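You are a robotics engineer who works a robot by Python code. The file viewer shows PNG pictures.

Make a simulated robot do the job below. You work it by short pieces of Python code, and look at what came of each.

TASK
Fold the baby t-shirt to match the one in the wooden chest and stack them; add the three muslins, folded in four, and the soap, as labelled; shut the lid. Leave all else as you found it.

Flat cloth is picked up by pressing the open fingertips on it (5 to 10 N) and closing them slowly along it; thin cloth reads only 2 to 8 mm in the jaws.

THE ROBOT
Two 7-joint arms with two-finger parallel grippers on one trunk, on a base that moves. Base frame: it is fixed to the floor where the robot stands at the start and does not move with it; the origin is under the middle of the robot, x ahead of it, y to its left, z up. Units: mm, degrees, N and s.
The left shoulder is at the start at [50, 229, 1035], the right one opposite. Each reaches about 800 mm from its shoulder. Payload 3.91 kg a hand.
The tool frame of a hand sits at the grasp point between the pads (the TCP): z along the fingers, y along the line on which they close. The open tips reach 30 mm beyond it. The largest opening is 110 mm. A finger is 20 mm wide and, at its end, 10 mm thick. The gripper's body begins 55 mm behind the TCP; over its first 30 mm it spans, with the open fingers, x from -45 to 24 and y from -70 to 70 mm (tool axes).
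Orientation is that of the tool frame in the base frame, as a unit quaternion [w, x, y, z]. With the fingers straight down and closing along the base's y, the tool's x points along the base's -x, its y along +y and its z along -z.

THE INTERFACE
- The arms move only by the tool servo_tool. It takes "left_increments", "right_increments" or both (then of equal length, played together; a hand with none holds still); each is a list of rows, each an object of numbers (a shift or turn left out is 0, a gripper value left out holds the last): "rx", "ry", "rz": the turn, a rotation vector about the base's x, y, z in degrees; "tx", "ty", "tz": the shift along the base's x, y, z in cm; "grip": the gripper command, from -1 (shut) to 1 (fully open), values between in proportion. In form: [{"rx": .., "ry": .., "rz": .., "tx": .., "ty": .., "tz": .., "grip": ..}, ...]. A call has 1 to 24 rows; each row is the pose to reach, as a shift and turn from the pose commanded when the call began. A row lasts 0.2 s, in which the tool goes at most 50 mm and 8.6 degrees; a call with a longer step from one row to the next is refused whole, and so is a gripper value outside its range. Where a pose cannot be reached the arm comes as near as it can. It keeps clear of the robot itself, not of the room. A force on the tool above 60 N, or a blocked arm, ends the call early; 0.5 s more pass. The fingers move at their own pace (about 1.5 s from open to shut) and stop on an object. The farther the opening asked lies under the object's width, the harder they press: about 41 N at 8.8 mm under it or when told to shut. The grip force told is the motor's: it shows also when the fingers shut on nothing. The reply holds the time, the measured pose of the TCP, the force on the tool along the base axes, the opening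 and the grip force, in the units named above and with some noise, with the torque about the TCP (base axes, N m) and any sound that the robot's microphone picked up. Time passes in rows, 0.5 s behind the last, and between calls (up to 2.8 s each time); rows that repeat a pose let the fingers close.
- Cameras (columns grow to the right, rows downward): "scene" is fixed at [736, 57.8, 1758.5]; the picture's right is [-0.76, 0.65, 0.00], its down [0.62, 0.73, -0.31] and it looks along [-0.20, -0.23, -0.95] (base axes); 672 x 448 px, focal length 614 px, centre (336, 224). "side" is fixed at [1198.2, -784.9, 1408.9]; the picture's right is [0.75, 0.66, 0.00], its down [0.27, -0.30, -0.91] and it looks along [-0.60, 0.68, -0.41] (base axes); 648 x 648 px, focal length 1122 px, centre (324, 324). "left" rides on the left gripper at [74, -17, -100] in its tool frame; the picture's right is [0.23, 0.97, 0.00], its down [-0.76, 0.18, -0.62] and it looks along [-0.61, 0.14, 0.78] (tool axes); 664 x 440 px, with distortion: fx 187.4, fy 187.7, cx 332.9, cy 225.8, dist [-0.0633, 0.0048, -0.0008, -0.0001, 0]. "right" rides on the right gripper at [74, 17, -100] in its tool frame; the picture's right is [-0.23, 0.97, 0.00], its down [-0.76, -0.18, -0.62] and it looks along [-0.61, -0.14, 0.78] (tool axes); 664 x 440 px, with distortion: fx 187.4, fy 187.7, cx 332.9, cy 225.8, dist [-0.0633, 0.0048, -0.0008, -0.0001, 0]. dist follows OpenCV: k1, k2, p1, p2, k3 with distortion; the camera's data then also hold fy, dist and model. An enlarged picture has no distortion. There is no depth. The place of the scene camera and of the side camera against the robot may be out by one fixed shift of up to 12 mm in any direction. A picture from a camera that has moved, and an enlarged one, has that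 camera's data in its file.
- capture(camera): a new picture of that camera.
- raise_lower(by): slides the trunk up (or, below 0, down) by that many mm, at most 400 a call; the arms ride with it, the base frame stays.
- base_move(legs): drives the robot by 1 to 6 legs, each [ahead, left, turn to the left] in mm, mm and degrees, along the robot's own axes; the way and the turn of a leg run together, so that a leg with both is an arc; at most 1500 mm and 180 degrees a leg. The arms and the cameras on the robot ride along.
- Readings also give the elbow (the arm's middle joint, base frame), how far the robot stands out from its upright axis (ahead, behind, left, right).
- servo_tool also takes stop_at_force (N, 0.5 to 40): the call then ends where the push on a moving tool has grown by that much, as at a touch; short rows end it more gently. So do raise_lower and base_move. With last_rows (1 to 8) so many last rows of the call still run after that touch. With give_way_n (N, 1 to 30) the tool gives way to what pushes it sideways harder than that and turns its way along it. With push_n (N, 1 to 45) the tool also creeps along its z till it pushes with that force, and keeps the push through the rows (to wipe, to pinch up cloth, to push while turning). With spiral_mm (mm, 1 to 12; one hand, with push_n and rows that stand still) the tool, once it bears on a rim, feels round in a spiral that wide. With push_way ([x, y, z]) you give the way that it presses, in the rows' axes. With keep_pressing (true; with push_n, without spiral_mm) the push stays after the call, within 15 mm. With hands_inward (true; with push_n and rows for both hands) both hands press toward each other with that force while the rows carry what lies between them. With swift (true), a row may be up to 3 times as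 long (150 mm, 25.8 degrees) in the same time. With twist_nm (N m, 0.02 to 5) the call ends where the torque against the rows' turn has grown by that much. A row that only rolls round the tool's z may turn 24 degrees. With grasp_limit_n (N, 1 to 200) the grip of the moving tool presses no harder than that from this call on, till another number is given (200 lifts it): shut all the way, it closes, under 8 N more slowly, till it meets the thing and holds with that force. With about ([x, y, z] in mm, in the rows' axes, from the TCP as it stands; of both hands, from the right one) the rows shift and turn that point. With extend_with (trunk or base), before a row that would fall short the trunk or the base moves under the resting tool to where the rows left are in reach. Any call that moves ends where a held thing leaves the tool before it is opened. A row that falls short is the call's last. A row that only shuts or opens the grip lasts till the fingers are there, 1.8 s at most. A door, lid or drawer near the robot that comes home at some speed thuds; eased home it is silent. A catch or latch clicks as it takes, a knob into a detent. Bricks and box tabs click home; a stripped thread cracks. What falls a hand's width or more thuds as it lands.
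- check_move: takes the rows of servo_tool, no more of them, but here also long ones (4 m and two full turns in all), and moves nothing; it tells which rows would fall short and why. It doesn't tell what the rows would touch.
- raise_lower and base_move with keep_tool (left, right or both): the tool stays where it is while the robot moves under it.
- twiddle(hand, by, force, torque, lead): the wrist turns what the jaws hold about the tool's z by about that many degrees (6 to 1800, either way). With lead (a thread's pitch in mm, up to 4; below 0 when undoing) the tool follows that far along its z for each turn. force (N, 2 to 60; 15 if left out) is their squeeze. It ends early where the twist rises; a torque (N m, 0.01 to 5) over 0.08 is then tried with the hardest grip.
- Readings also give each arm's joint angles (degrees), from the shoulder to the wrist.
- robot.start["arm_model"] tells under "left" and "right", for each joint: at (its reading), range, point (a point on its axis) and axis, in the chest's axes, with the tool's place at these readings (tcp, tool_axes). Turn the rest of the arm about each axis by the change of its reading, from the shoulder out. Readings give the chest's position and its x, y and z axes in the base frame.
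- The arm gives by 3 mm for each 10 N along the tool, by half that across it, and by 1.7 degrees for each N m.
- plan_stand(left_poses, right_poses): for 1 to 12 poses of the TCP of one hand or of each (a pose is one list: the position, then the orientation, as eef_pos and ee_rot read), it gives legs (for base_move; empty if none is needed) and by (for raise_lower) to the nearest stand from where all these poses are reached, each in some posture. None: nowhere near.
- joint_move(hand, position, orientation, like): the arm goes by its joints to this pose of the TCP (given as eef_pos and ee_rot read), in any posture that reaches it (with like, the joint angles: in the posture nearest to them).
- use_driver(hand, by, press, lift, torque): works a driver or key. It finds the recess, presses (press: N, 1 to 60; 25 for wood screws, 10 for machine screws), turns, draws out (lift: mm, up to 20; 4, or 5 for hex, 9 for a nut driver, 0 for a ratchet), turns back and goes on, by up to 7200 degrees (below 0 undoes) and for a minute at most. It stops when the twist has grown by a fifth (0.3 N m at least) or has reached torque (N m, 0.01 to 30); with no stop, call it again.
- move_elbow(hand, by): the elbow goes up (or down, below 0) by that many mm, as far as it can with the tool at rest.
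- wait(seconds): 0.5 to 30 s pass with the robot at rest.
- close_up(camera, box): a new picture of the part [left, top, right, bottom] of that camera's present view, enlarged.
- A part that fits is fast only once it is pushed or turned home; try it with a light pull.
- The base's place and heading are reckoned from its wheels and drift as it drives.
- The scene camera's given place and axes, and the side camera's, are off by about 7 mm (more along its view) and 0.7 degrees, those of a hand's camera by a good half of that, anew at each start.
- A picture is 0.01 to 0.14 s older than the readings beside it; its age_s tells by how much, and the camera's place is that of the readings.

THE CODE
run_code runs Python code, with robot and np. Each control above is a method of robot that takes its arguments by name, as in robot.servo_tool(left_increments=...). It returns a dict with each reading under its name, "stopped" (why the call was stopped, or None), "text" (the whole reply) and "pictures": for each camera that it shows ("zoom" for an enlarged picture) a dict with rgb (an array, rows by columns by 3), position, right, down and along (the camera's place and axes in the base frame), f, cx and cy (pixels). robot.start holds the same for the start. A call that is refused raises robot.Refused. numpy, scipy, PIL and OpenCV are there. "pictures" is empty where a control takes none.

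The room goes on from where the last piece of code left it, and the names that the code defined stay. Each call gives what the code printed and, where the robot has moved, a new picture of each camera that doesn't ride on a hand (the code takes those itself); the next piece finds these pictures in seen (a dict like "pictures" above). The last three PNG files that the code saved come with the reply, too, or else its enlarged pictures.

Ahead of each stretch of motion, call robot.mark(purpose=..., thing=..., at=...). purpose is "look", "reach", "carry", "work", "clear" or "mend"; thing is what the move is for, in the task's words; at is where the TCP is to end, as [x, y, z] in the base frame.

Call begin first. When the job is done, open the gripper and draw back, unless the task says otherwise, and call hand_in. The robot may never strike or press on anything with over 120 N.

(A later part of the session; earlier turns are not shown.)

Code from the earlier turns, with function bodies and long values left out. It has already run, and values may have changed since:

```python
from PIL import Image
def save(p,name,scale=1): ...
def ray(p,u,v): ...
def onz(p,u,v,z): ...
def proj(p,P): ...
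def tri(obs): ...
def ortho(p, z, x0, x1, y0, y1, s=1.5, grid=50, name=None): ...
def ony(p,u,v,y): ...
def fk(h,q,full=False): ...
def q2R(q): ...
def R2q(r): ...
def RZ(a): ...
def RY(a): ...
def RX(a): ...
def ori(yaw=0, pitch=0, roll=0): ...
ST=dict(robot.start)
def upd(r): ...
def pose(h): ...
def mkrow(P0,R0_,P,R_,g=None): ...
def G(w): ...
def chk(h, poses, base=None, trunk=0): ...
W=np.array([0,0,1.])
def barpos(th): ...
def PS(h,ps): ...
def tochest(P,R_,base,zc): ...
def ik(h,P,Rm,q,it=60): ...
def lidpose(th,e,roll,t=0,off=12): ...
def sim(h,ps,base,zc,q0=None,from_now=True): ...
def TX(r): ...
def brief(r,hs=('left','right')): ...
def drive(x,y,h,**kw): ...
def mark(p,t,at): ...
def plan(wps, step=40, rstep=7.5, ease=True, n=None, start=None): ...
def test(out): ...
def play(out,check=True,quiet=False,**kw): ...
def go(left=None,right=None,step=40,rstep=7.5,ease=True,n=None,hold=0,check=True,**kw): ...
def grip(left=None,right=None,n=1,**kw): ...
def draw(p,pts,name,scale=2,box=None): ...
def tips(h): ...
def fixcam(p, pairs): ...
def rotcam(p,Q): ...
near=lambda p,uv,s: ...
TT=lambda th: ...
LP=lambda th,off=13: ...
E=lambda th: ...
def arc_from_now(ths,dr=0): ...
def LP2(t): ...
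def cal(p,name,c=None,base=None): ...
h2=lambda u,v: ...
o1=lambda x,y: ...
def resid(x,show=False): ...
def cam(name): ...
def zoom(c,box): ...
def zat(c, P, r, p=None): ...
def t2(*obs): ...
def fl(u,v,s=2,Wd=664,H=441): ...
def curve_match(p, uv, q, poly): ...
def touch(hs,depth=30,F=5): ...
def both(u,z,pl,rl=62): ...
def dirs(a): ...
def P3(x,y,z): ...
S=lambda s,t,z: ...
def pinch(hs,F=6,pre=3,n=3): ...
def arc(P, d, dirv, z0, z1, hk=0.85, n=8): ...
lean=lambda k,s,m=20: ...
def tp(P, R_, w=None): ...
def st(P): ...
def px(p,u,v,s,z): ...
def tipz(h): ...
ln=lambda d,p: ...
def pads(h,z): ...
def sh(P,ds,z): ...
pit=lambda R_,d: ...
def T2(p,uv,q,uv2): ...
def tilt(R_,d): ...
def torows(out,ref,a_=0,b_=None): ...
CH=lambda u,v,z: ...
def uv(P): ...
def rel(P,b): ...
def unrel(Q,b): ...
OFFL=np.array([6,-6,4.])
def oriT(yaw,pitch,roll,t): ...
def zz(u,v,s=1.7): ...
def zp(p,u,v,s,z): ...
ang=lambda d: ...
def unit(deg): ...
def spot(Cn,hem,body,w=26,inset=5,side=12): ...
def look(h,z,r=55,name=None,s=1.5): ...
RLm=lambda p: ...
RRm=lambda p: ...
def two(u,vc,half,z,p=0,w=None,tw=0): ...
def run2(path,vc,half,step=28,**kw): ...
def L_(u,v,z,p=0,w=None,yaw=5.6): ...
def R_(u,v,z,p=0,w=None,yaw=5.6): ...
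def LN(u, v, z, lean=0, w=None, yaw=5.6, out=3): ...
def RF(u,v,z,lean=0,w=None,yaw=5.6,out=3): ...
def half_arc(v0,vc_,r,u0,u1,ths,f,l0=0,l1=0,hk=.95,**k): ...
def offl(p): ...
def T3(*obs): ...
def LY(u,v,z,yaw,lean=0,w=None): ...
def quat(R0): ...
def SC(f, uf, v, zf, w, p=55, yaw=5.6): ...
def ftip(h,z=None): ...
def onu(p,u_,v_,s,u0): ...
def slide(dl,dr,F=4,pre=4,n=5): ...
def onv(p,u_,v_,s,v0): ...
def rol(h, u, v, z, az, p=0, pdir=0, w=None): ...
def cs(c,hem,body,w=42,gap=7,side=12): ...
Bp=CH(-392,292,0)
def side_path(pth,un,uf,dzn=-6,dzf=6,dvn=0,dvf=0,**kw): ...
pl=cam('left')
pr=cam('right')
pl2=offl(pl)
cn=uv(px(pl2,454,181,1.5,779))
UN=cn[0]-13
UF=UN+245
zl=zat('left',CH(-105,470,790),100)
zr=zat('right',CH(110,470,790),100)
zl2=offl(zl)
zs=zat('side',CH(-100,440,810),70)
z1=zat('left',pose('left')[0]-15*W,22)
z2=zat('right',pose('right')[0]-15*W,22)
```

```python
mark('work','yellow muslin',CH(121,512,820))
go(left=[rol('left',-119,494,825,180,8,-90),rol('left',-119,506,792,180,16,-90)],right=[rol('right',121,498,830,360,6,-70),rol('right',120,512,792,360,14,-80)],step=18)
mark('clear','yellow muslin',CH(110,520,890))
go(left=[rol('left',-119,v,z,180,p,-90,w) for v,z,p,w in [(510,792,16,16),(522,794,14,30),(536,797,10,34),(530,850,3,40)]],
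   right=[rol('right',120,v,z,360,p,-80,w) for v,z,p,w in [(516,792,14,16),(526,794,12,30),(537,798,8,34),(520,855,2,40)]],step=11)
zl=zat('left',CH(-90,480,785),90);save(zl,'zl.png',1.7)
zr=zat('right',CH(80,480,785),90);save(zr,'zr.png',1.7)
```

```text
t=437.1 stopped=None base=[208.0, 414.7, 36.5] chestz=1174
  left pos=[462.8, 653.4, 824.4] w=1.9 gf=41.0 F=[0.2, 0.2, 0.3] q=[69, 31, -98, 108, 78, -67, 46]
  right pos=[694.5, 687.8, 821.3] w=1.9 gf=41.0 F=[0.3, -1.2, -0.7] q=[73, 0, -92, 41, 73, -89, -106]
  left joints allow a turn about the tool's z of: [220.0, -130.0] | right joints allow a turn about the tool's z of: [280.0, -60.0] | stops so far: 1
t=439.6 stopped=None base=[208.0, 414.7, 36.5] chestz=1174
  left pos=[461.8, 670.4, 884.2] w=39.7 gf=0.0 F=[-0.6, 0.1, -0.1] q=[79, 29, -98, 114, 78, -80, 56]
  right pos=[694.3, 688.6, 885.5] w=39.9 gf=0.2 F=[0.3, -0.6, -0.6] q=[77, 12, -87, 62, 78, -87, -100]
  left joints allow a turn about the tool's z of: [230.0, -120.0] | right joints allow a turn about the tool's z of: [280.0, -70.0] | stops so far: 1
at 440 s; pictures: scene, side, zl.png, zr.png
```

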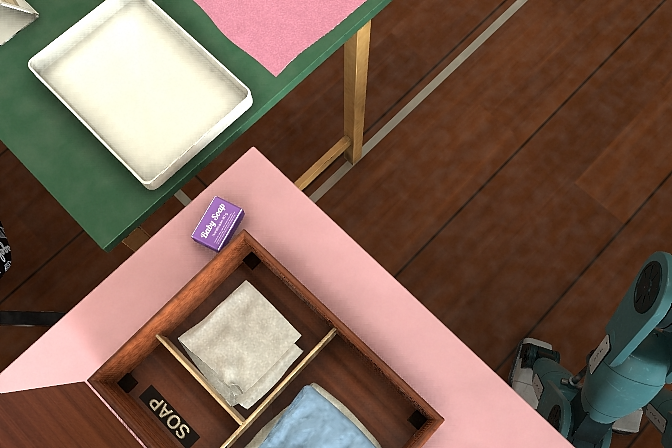

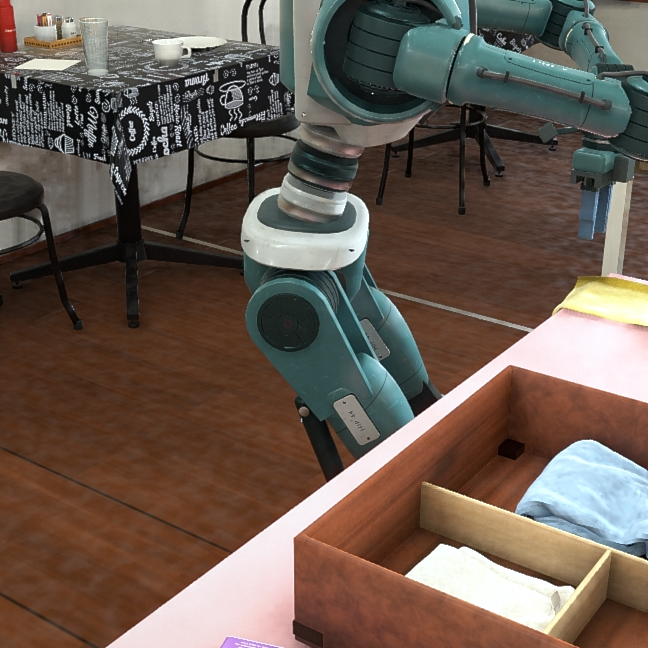

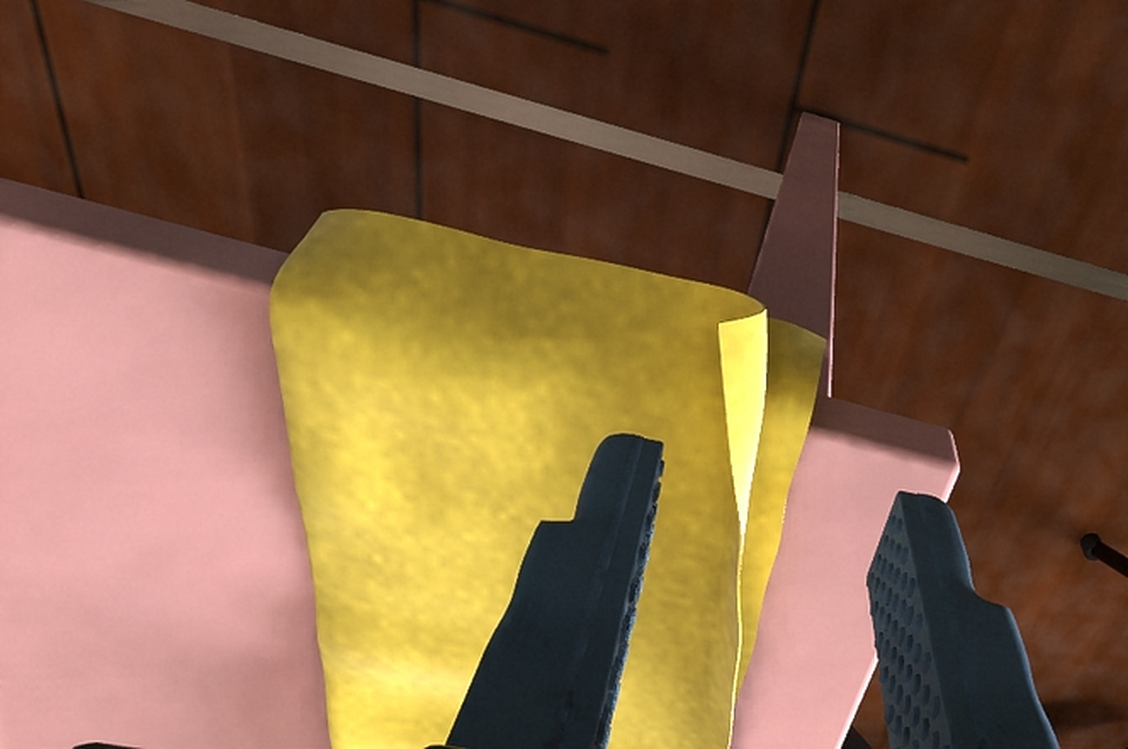

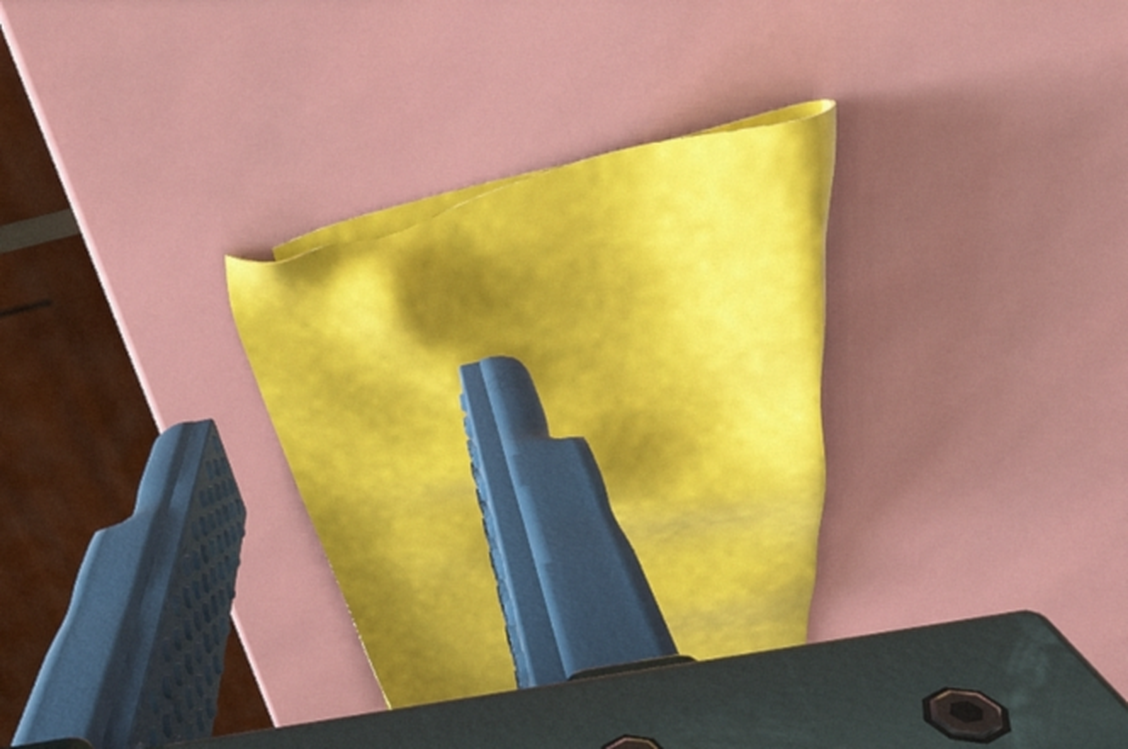

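```python
zl2=offl(zl)
print('near',[uv(px(zl2,u,v,1.7,z)) for u,v,z in [(272,300,783),(812,420,780),(750,420,788)]],'far',[uv(px(zr,u,v,1.7,z)) for u,v,z in [(835,103,783),(275,248,780),(226,256,786)]])
mark('reach','yellow muslin',CH(-140,418,790))
Bp=CH(-565,462,0);drive(Bp[0],Bp[1],5.6)
print(uv(tipz('left')-OFFL),uv(tipz('right')))
go(left=[rol('left',-200,520,845,115,25,0,60),L_(-175,516,800,62,60),L_(-150,514,784,75,60)],right=[rol('right',-110,390,860,295,20,0,60),R_(-175,408,810,60,60),R_(-150,414,785,75,60)],step=35)
zl=zat('left',CH(-115,510,780),55);save(zl,'zl.png',1.5)
zr=zat('right',CH(-115,420,780),55);save(zr,'zr.png',1.5)
zs=zat('side',CH(-110,470,790),80);save(zs,'sd.png',1.3)
```

```text
near [(-105, 407, 783), (-107, 538, 780), (-106, 523, 788)] far [(133, 410, 783), (132, 532, 780), (134, 543, 786)]
t=442.1 stopped=None base=[24.2, 556.1, 5.3] chestz=1174
  left pos=[373.8, 646.9, 884.1] w=39.7 gf=0.1 F=[-0.1, 0.4, 0.1] q=[79, 29, -98, 114, 78, -79, 55]
  right pos=[582.5, 542.2, 885.0] w=39.9 gf=0.2 F=[-0.1, -0.7, -0.4] q=[77, 12, -87, 62, 78, -87, -100]
  stops so far: 1
(-210, 515, 880) (-6, 384, 885)
t=445.7 stopped=None base=[24.0, 556.3, 5.3] chestz=1174
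  left pos=[403.2, 647.8, 796.3] w=59.6 gf=0.0 F=[-1.0, 0.8, 0.1] q=[66, 7, -139, 105, -11, -107, 46]
  right pos=[406.8, 554.2, 793.5] w=59.8 gf=0.0 F=[0.9, 0.4, 2.7] q=[46, 19, -116, 104, -34, -98, 24]
  left joints allow a turn about the tool's z of: [170.0, -140.0] | right joints allow a turn about the tool's z of: [150.0, -170.0] | stops so far: 1
at 446 s; pictures: scene, side, zl.png, zr.png, sd.png
```

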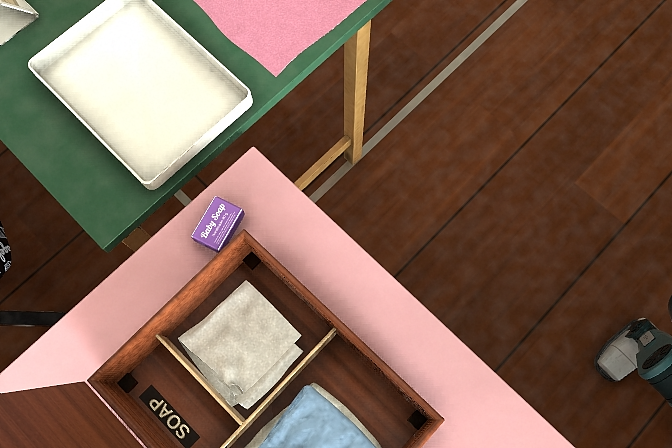

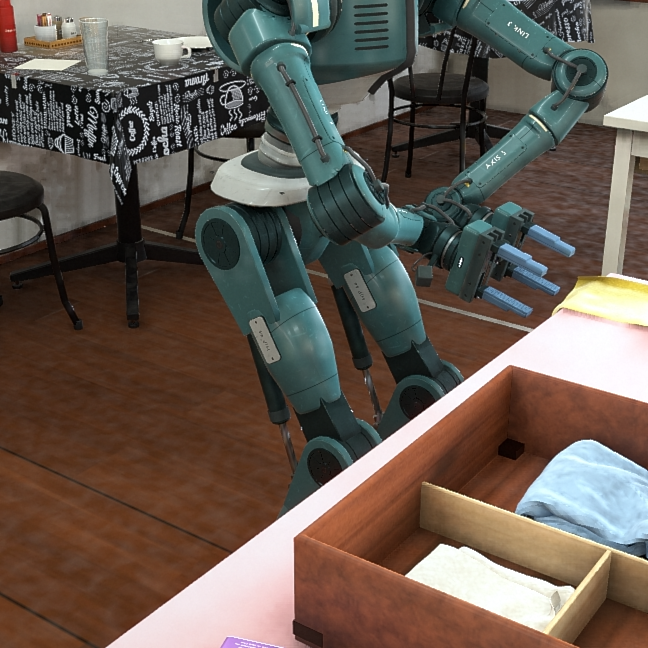

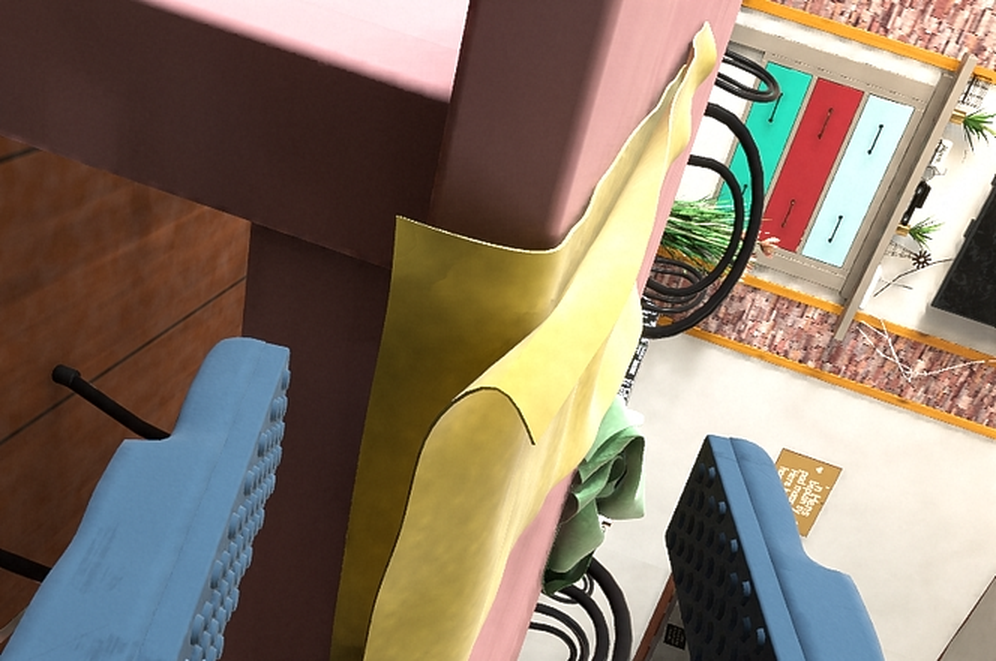

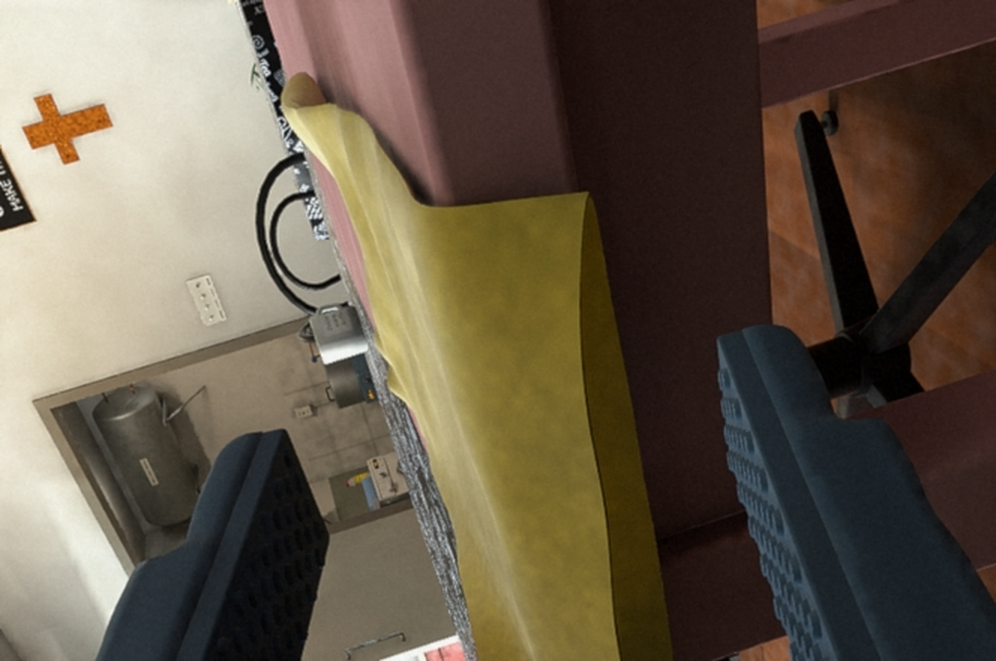

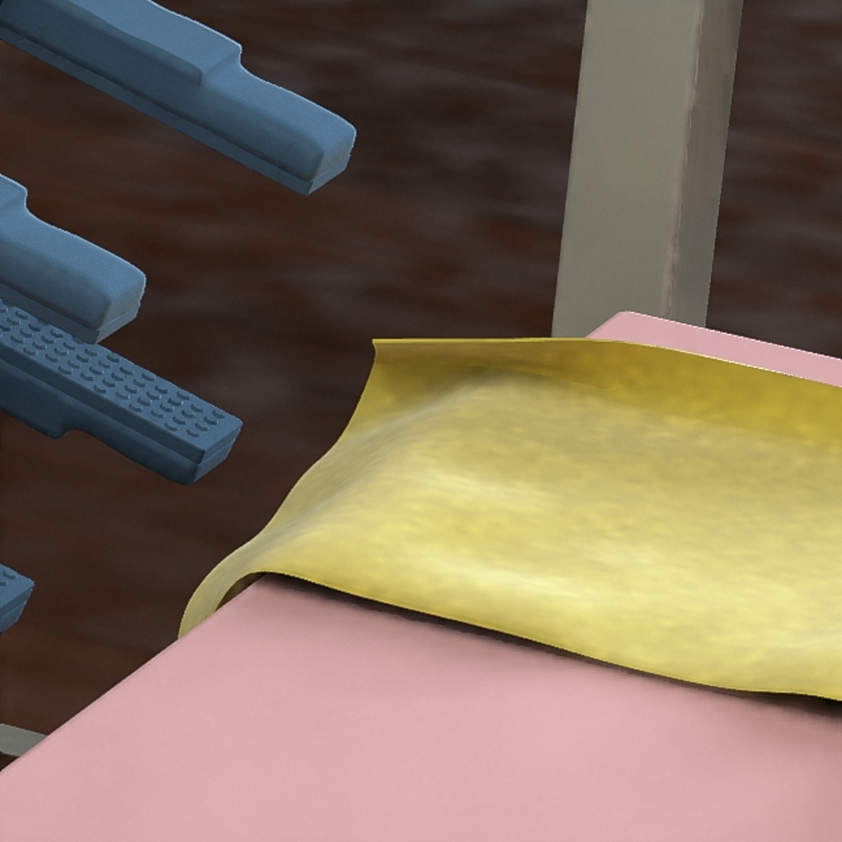

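```python
zl2=offl(zl)
print('cams',uv(zl2['position']),uv(zr['position']))
print('L edge',[uv(px(zl2,u,v,1.5,779)) for u,v in [(560,225),(610,20)]],'R edge',[uv(px(zr,u,v,1.5,779)) for u,v in [(432,200),(405,20)]])
print('edge by both faces L',[ (onu(zl2,560,225,1.5,u0),onu(zl2,430,215,1.5,u0)) for u0 in (-104,-110)])
print('edge by both faces R',[ (onu(zr,432,200,1.5,u0),onu(zr,575,190,1.5,u0)) for u0 in (-104,-110)])
vb=onu(zl2,550,250,1.5,-109)[1];print('B side v',vb,'corner',onv(zl2,398,217,1.5,vb))
vf=onu(zr,428,205,1.5,-107)[1];print('fold v',vf,'corner',onv(zr,587,192,1.5,vf),T3((zr,587,192,1.5),(zs,178,637,1.3)))
print('hook tip',T3((zl2,534,443,1.5),(zs,373,340,1.3)),'hook base',onu(zl2,455,400,1.5,-130))
o=plan({'left':[L_(-130,514,772,88,66),L_(-111,514,772,88,66)],'right':[R_(-130,414,772,88,66),R_(-109,414,772,88,66)]},20);print(test(o))
```

```text
cams (-275, 592, 800) (-283, 343, 805)
L edge [(-109, 537, 779), (-114, 569, 779)] R edge [(-72, 404, 779), (-99, 369, 779)]
edge by both faces L [((-104, 535, 778), (-104, 530, 755)), ((-110, 537, 779), (-110, 532, 757))]
edge by both faces R [((-104, 394, 783), (-104, 400, 759)), ((-110, 393, 784), (-110, 398, 760))]
B side v 532 corner (-115, 532, 753)
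fold v 394 corner (-126, 394, 763) ((np.float64(-124.4), np.float64(395.7), np.float64(764.5)), [2.6, 2.6])
hook tip ((np.float64(-137.9), np.float64(512.3), np.float64(787.7)), [0.0, 0.0]) hook base (-130, 511, 772)
every row is in reach
at 446 s; pictures: scene, side
```

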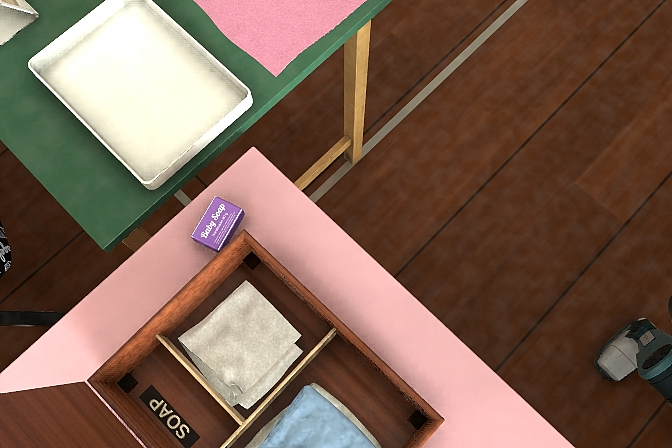

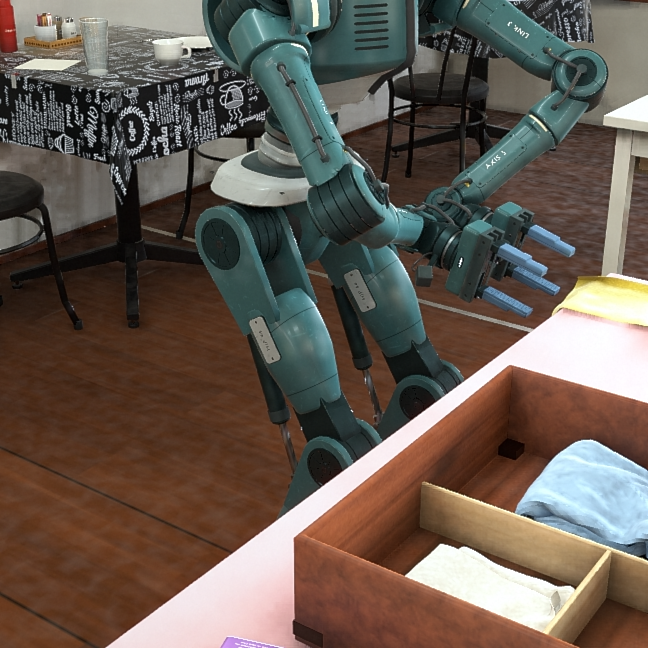

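```python
print('leg',[onu(zl2,250,220,1.5,u0) for u0 in (-100,-85)],[onu(zl2,390,265,1.5,u0) for u0 in (-100,-85)])
def LP_(f,ut,v,zp,w=66,p=88):
    # pose by the lower fingertip's pad edge
    n=np.array([np.cos(np.radians(p)),np.sin(np.radians(p))])
    return f(ut+w/2*n[0],v,zp+w/2*n[1],p,w)
VL,VR=507,408
go(left=[LP_(L_,-140,509,746),LP_(L_,-116,VL,744)],right=[LP_(R_,-140,410,747),LP_(R_,-114,VR,745)],step=15)
zl=zat('left',CH(-115,510,765),40);save(zl,'zl.png',1.5)
zr=zat('right',CH(-115,410,765),40);save(zr,'zr.png',1.5)
```

```text
leg [(-100, 517, 720), (-85, 510, 713)] [(-100, 517, 749), (-85, 511, 744)]
t=447.2 stopped=None base=[24.0, 556.3, 5.3] chestz=1174
  left pos=[438.4, 643.3, 781.5] w=65.5 gf=0.0 F=[-1.3, 0.1, 0.0] q=[56, 8, -134, 88, -28, -105, 43]
  right pos=[444.7, 550.6, 778.5] w=65.7 gf=0.0 F=[0.9, 0.7, 3.1] q=[44, 16, -115, 88, -46, -96, 30]
  left joints allow a turn about the tool's z of: [170.0, -140.0] | right joints allow a turn about the tool's z of: [150.0, -180.0] | stops so far: 1
at 447 s; pictures: scene, side, zl.png, zr.png
```

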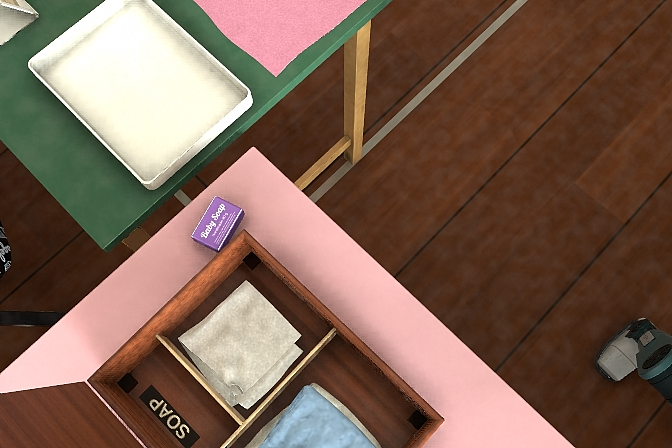

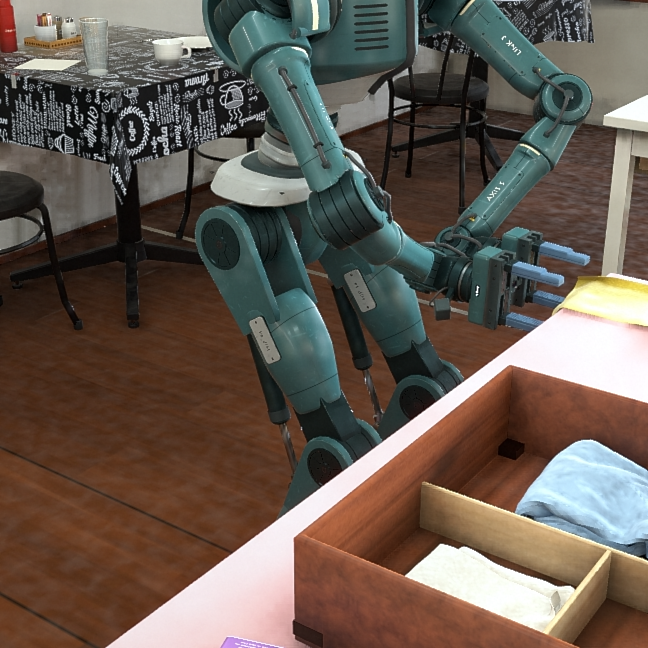

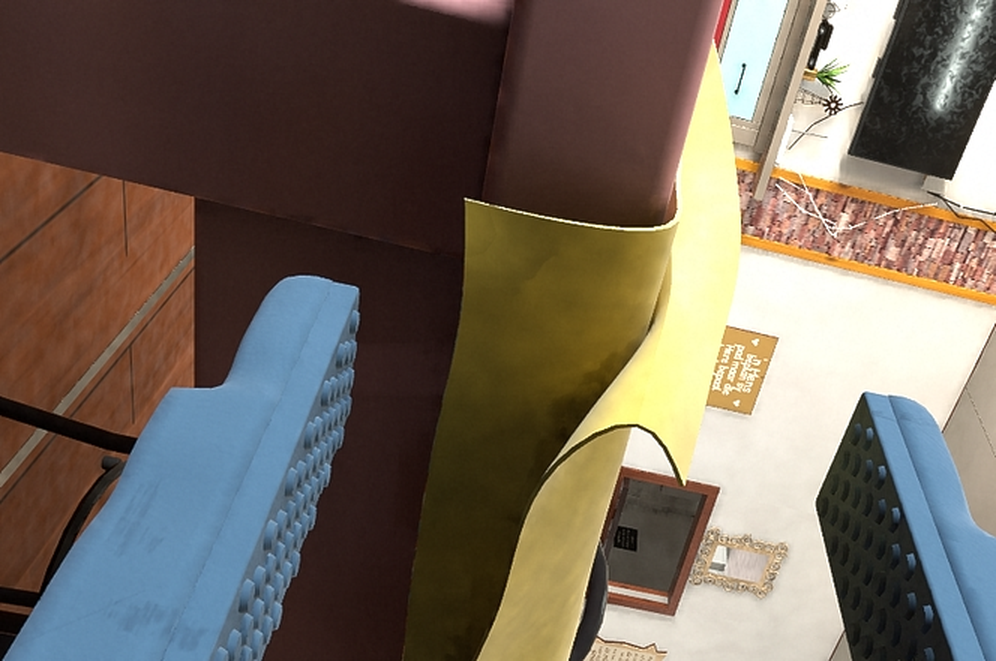

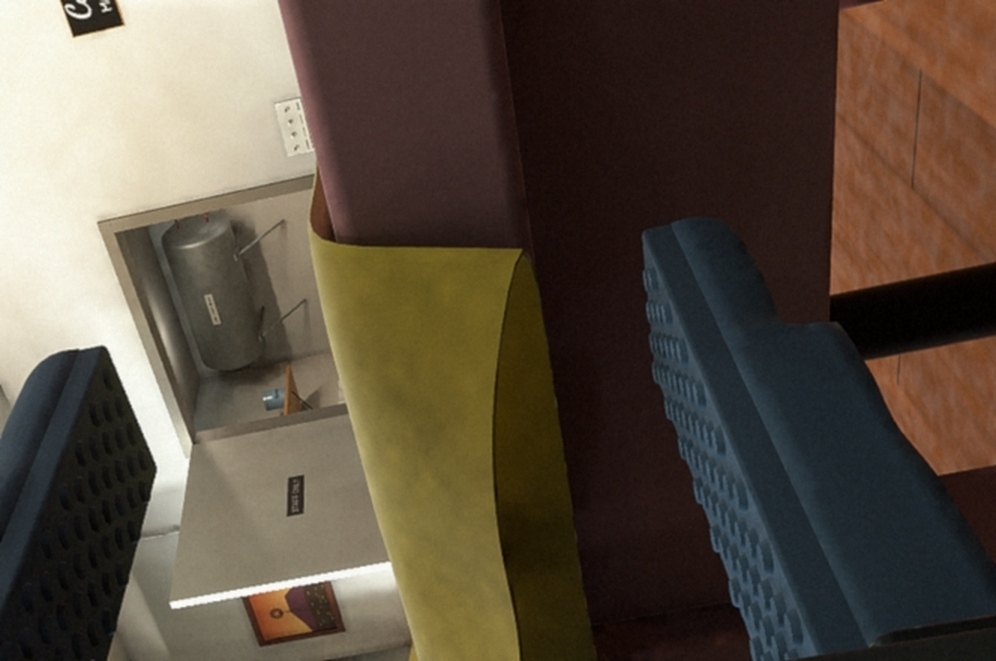

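```python
zl3=offl(zl)
print(uv(zl3['position']),uv(zr['position']))
print('B corner',T3((zl2,398,217,1.5),(zl3,465,199,1.5)),'hook tip',T3((zl2,534,443,1.5),(zl3,684,484,1.5)),'leg corner',T3((zl2,250,220,1.5),(zl3,195,196,1.5)))
print('edge',T3((zl2,432,219,1.5),(zl3,484,203,1.5)))
print('R face',[(onu(zr,325,200,1.5,u0),onu(zr,525,200,1.5,u0)) for u0 in (-100,-106,-112)])
print('L face',[(onu(zl3,680,150,1.5,u0),onu(zl3,489,150,1.5,u0)) for u0 in (-100,-106,-112)])
print('R corner',[onv(zr,522,250,1.5,v0) for v0 in (394,397,400)])
```

```text
(-241, 584, 763) (-246, 336, 766)
B corner ((np.float64(-114.3), np.float64(531.7), np.float64(752.7)), [0.0, 0.0]) hook tip ((np.float64(-125.2), np.float64(505.0), np.float64(786.5)), [0.1, 0.1]) leg corner ((np.float64(-72.4), np.float64(504.8), np.float64(707.2)), [0.1, 0.1])
edge ((np.float64(-99.0), np.float64(526.5), np.float64(754.3)), [1.1, 1.1])
R face [((-100, 392, 782), (-100, 398, 757)), ((-106, 390, 781), (-106, 396, 757)), ((-112, 388, 780), (-112, 393, 758))]
L face [((-100, 539, 778), (-100, 533, 754)), ((-106, 541, 777), (-106, 535, 754)), ((-112, 542, 776), (-112, 537, 754))]
R corner [(-124, 394, 760), (-117, 397, 759), (-111, 400, 759)]
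at 447 s; pictures: none, as the robot has not moved
```

```python
def LP_(f,ut,v,zp,w=66,p=88,dy=0):
    n=np.array([np.cos(np.radians(p)),np.sin(np.radians(p))])
    return f(ut+w/2*n[0],v,zp+w/2*n[1],p,w,5.6+dy)
arcp=[(-104,745),(-105,751),(-114,757),(-122,765),(-126,775),(-112,778)]
mark('reach','yellow muslin',CH(-140,406,782))
go(left=[LP_(L_,u,490,z,66,88,-7) for u,z in arcp],right=[LP_(R_,u+1,405,z+1,66,88,5) for u,z in arcp],step=8)
zl=zat('left',CH(-120,500,780),40);save(zl,'zl.png',1.5)
zr=zat('right',CH(-120,410,780),40);save(zr,'zr.png',1.5)
zs=zat('side',CH(-115,460,785),60);save(zs,'sd.png',1.3)
```

```text
t=449.7 stopped=None base=[24.0, 556.3, 5.3] chestz=1174
  left pos=[444.2, 630.5, 815.9] w=65.5 gf=0.0 F=[-0.9, 0.4, -0.2] q=[52, 18, -120, 97, -44, -94, 29]
  right pos=[447.4, 546.5, 813.4] w=65.7 gf=0.0 F=[1.0, 1.1, 3.2] q=[49, 22, -117, 98, -47, -93, 28]
  left joints allow a turn about the tool's z of: [180.0, -140.0] | right joints allow a turn about the tool's z of: [160.0, -220.0] | stops so far: 1
at 450 s; pictures: scene, side, zl.png, zr.png, sd.png
```

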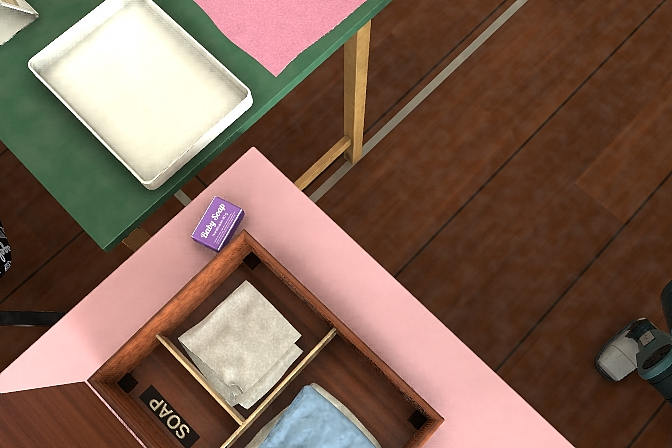

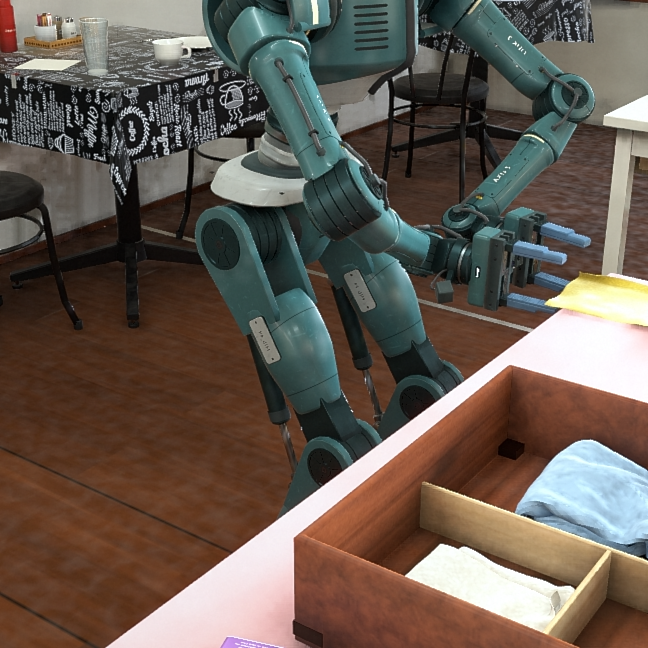

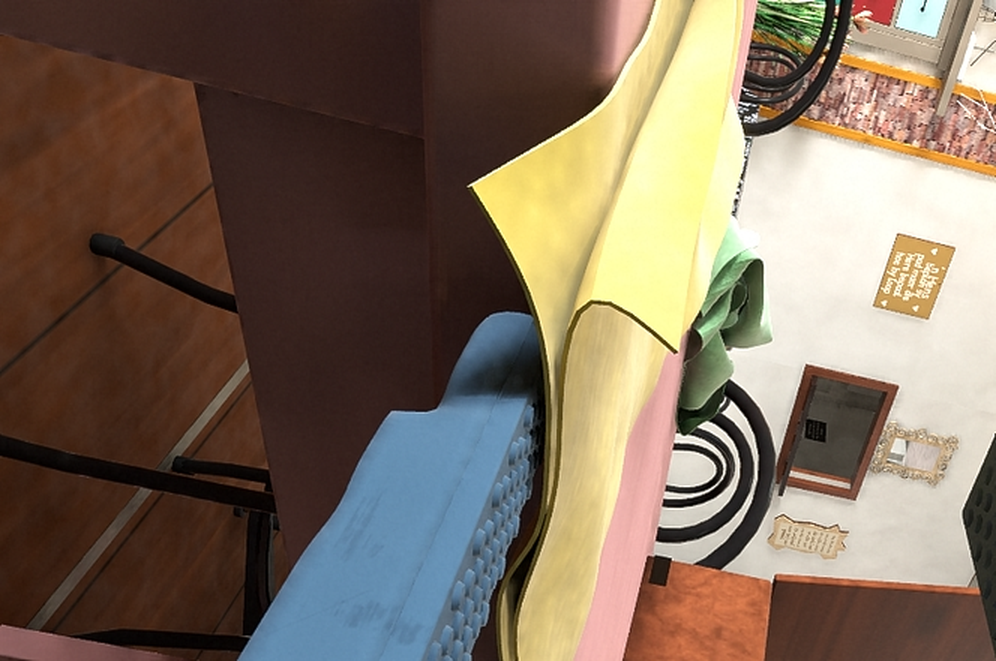

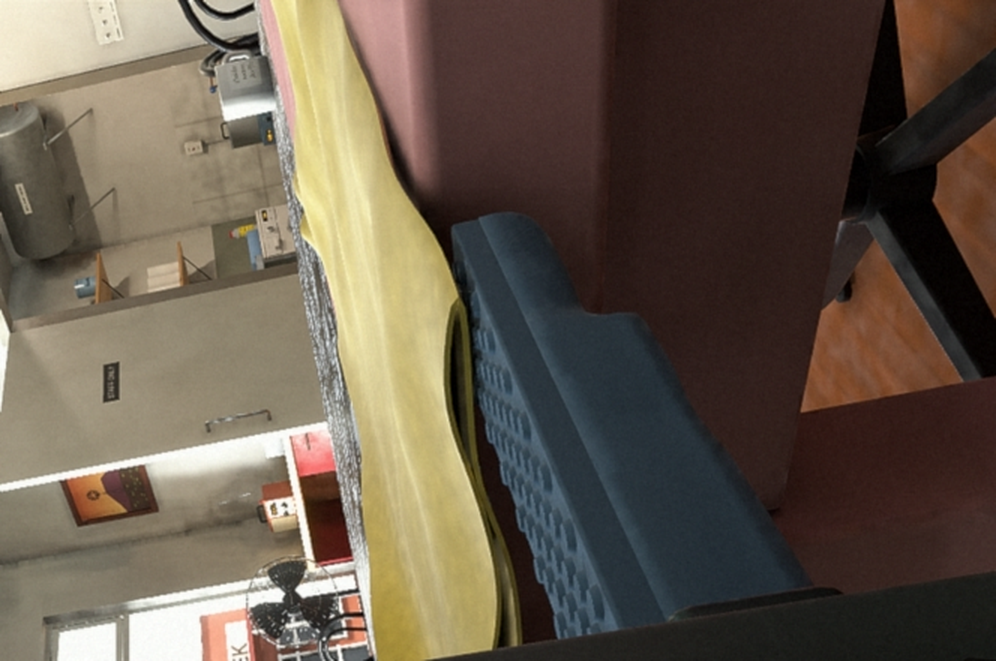

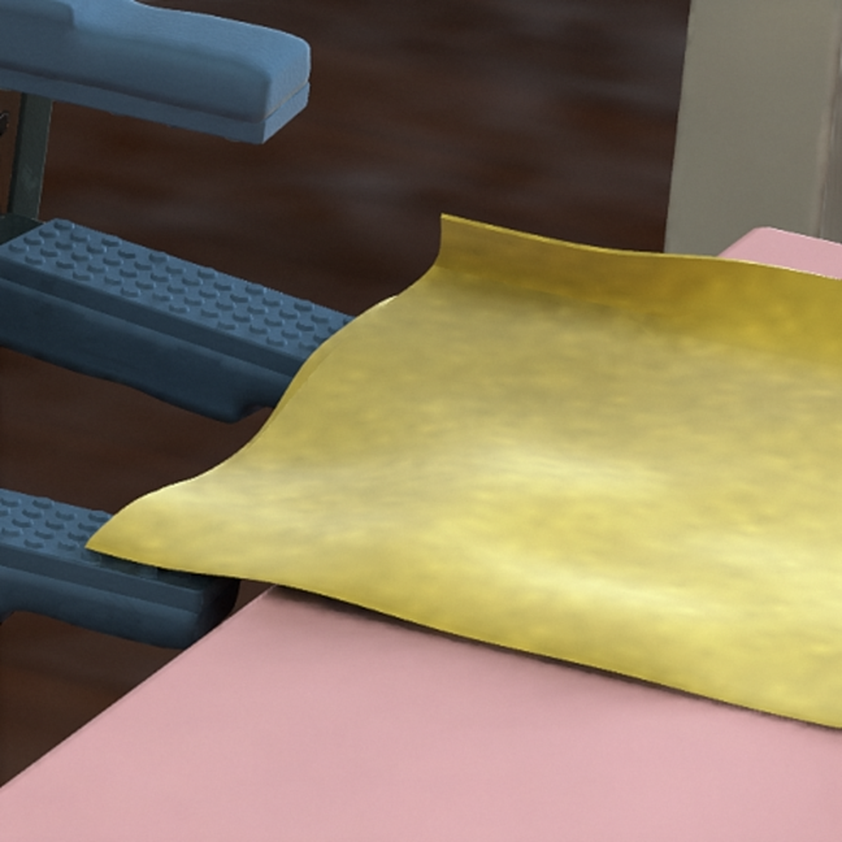

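```python
import inspect
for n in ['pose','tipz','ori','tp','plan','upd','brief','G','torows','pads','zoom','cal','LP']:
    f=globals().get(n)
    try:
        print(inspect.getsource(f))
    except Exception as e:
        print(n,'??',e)
print(ST)
pl=cam('left');pr=cam('right')
save(pl,'l.png',1.5);save(pr,'r.png',1.5)
ps=cam('scene');save(ps,'s.png',1.5)
```

```text
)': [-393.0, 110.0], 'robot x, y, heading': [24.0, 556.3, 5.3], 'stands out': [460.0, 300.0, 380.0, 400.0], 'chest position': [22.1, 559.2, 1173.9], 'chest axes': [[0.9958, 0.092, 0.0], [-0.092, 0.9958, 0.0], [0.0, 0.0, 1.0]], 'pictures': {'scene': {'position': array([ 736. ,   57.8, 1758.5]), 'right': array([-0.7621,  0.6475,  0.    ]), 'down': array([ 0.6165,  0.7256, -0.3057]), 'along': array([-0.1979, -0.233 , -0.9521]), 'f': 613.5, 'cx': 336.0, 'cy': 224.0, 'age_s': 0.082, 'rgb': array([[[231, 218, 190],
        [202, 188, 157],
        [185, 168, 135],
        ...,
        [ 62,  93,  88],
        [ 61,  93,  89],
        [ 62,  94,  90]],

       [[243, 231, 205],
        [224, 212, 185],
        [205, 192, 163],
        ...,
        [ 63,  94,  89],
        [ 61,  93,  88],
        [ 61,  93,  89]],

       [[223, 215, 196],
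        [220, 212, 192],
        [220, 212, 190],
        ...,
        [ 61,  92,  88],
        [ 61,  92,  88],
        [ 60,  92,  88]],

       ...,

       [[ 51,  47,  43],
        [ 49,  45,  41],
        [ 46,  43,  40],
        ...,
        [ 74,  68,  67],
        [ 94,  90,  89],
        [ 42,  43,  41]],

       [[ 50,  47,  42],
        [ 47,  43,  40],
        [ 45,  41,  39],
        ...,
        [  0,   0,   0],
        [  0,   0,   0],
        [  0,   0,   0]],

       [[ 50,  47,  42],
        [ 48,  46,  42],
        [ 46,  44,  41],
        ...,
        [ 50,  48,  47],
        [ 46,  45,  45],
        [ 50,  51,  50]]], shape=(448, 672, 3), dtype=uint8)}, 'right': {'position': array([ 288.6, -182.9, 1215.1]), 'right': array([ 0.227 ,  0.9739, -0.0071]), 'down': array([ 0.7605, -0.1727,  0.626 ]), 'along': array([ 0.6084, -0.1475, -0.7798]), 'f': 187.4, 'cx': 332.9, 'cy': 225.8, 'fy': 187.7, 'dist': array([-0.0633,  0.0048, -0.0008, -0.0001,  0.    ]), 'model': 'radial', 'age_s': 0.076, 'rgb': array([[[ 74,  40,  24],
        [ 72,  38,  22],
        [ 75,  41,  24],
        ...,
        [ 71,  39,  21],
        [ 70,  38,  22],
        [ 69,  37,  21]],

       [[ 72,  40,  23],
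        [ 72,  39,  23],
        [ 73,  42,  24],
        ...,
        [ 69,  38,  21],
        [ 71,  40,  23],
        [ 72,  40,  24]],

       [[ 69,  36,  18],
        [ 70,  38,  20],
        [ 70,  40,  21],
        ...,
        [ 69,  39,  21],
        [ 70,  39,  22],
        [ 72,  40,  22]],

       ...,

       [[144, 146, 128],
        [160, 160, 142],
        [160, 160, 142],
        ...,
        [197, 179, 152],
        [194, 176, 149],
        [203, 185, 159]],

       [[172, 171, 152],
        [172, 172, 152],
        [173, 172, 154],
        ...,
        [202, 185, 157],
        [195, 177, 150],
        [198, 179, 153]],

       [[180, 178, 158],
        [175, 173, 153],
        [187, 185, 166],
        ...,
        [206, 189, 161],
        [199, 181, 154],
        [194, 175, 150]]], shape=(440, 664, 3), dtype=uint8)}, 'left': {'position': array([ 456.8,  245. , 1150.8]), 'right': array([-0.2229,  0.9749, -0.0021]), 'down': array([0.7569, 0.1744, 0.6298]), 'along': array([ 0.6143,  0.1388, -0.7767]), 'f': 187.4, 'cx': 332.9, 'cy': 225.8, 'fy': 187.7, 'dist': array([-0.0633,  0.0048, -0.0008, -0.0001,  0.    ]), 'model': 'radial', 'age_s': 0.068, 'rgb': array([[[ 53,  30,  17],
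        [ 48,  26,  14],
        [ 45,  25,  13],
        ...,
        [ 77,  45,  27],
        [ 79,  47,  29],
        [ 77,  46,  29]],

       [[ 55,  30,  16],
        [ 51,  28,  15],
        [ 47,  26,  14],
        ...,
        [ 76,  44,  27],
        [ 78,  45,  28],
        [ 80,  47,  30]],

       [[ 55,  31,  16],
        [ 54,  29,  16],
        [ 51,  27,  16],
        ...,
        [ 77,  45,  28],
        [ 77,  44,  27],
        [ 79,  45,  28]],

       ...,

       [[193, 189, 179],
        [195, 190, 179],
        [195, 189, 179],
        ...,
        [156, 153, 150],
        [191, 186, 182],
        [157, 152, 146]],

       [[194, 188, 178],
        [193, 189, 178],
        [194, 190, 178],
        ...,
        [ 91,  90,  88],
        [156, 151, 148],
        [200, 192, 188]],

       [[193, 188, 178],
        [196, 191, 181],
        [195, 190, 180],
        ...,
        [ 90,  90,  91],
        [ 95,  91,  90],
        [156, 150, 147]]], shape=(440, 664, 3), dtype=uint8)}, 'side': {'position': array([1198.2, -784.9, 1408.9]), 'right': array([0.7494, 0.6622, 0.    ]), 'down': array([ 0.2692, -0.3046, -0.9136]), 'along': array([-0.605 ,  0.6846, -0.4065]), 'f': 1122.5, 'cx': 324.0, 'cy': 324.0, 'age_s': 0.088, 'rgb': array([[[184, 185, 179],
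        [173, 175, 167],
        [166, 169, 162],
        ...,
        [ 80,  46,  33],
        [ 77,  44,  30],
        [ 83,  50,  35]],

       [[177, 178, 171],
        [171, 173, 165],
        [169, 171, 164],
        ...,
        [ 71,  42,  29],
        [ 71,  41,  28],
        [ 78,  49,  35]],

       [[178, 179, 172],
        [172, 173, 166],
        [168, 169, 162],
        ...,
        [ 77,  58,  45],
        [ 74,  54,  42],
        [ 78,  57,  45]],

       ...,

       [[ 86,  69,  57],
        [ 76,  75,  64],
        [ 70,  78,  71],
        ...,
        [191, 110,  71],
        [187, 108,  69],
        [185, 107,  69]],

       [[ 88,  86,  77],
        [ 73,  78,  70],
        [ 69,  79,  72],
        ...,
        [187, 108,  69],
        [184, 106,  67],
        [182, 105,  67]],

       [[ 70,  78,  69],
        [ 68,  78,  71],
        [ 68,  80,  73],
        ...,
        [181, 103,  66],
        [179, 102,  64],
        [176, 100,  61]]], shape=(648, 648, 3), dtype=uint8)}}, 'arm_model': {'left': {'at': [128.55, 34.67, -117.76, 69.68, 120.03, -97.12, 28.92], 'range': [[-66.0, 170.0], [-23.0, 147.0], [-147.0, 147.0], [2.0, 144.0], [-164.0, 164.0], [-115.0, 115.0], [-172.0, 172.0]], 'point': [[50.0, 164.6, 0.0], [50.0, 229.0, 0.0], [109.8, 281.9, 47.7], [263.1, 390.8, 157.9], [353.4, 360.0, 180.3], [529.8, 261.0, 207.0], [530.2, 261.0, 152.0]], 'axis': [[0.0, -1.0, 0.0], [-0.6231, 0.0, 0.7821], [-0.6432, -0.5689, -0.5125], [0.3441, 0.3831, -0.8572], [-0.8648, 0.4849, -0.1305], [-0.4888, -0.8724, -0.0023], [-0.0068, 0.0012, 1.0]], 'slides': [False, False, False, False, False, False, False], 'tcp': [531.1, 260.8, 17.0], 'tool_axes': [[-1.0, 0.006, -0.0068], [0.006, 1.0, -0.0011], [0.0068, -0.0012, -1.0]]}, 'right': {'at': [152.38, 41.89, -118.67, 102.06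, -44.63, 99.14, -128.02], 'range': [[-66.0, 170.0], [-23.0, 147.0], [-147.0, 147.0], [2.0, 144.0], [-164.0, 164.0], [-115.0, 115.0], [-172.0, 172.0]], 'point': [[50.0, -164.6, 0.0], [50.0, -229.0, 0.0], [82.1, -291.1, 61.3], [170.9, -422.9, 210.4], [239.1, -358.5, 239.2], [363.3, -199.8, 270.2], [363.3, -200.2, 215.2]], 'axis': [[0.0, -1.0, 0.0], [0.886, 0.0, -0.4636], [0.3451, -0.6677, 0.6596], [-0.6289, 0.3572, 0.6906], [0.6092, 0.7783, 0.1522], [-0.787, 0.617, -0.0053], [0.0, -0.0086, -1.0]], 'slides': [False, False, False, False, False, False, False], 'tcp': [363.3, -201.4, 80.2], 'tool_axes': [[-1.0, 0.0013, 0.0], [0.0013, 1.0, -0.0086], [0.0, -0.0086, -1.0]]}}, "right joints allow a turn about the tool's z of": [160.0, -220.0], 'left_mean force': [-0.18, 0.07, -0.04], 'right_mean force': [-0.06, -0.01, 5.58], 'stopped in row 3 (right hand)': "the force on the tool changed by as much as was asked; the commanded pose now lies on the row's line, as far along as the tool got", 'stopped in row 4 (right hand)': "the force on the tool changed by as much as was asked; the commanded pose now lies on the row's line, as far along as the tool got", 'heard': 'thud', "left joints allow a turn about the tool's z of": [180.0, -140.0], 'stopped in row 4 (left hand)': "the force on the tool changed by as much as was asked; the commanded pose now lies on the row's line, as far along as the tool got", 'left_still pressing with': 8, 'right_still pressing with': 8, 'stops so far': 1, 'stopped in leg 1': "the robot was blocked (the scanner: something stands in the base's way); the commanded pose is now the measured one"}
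at 450 s; pictures: l.png, r.png, s.png
```

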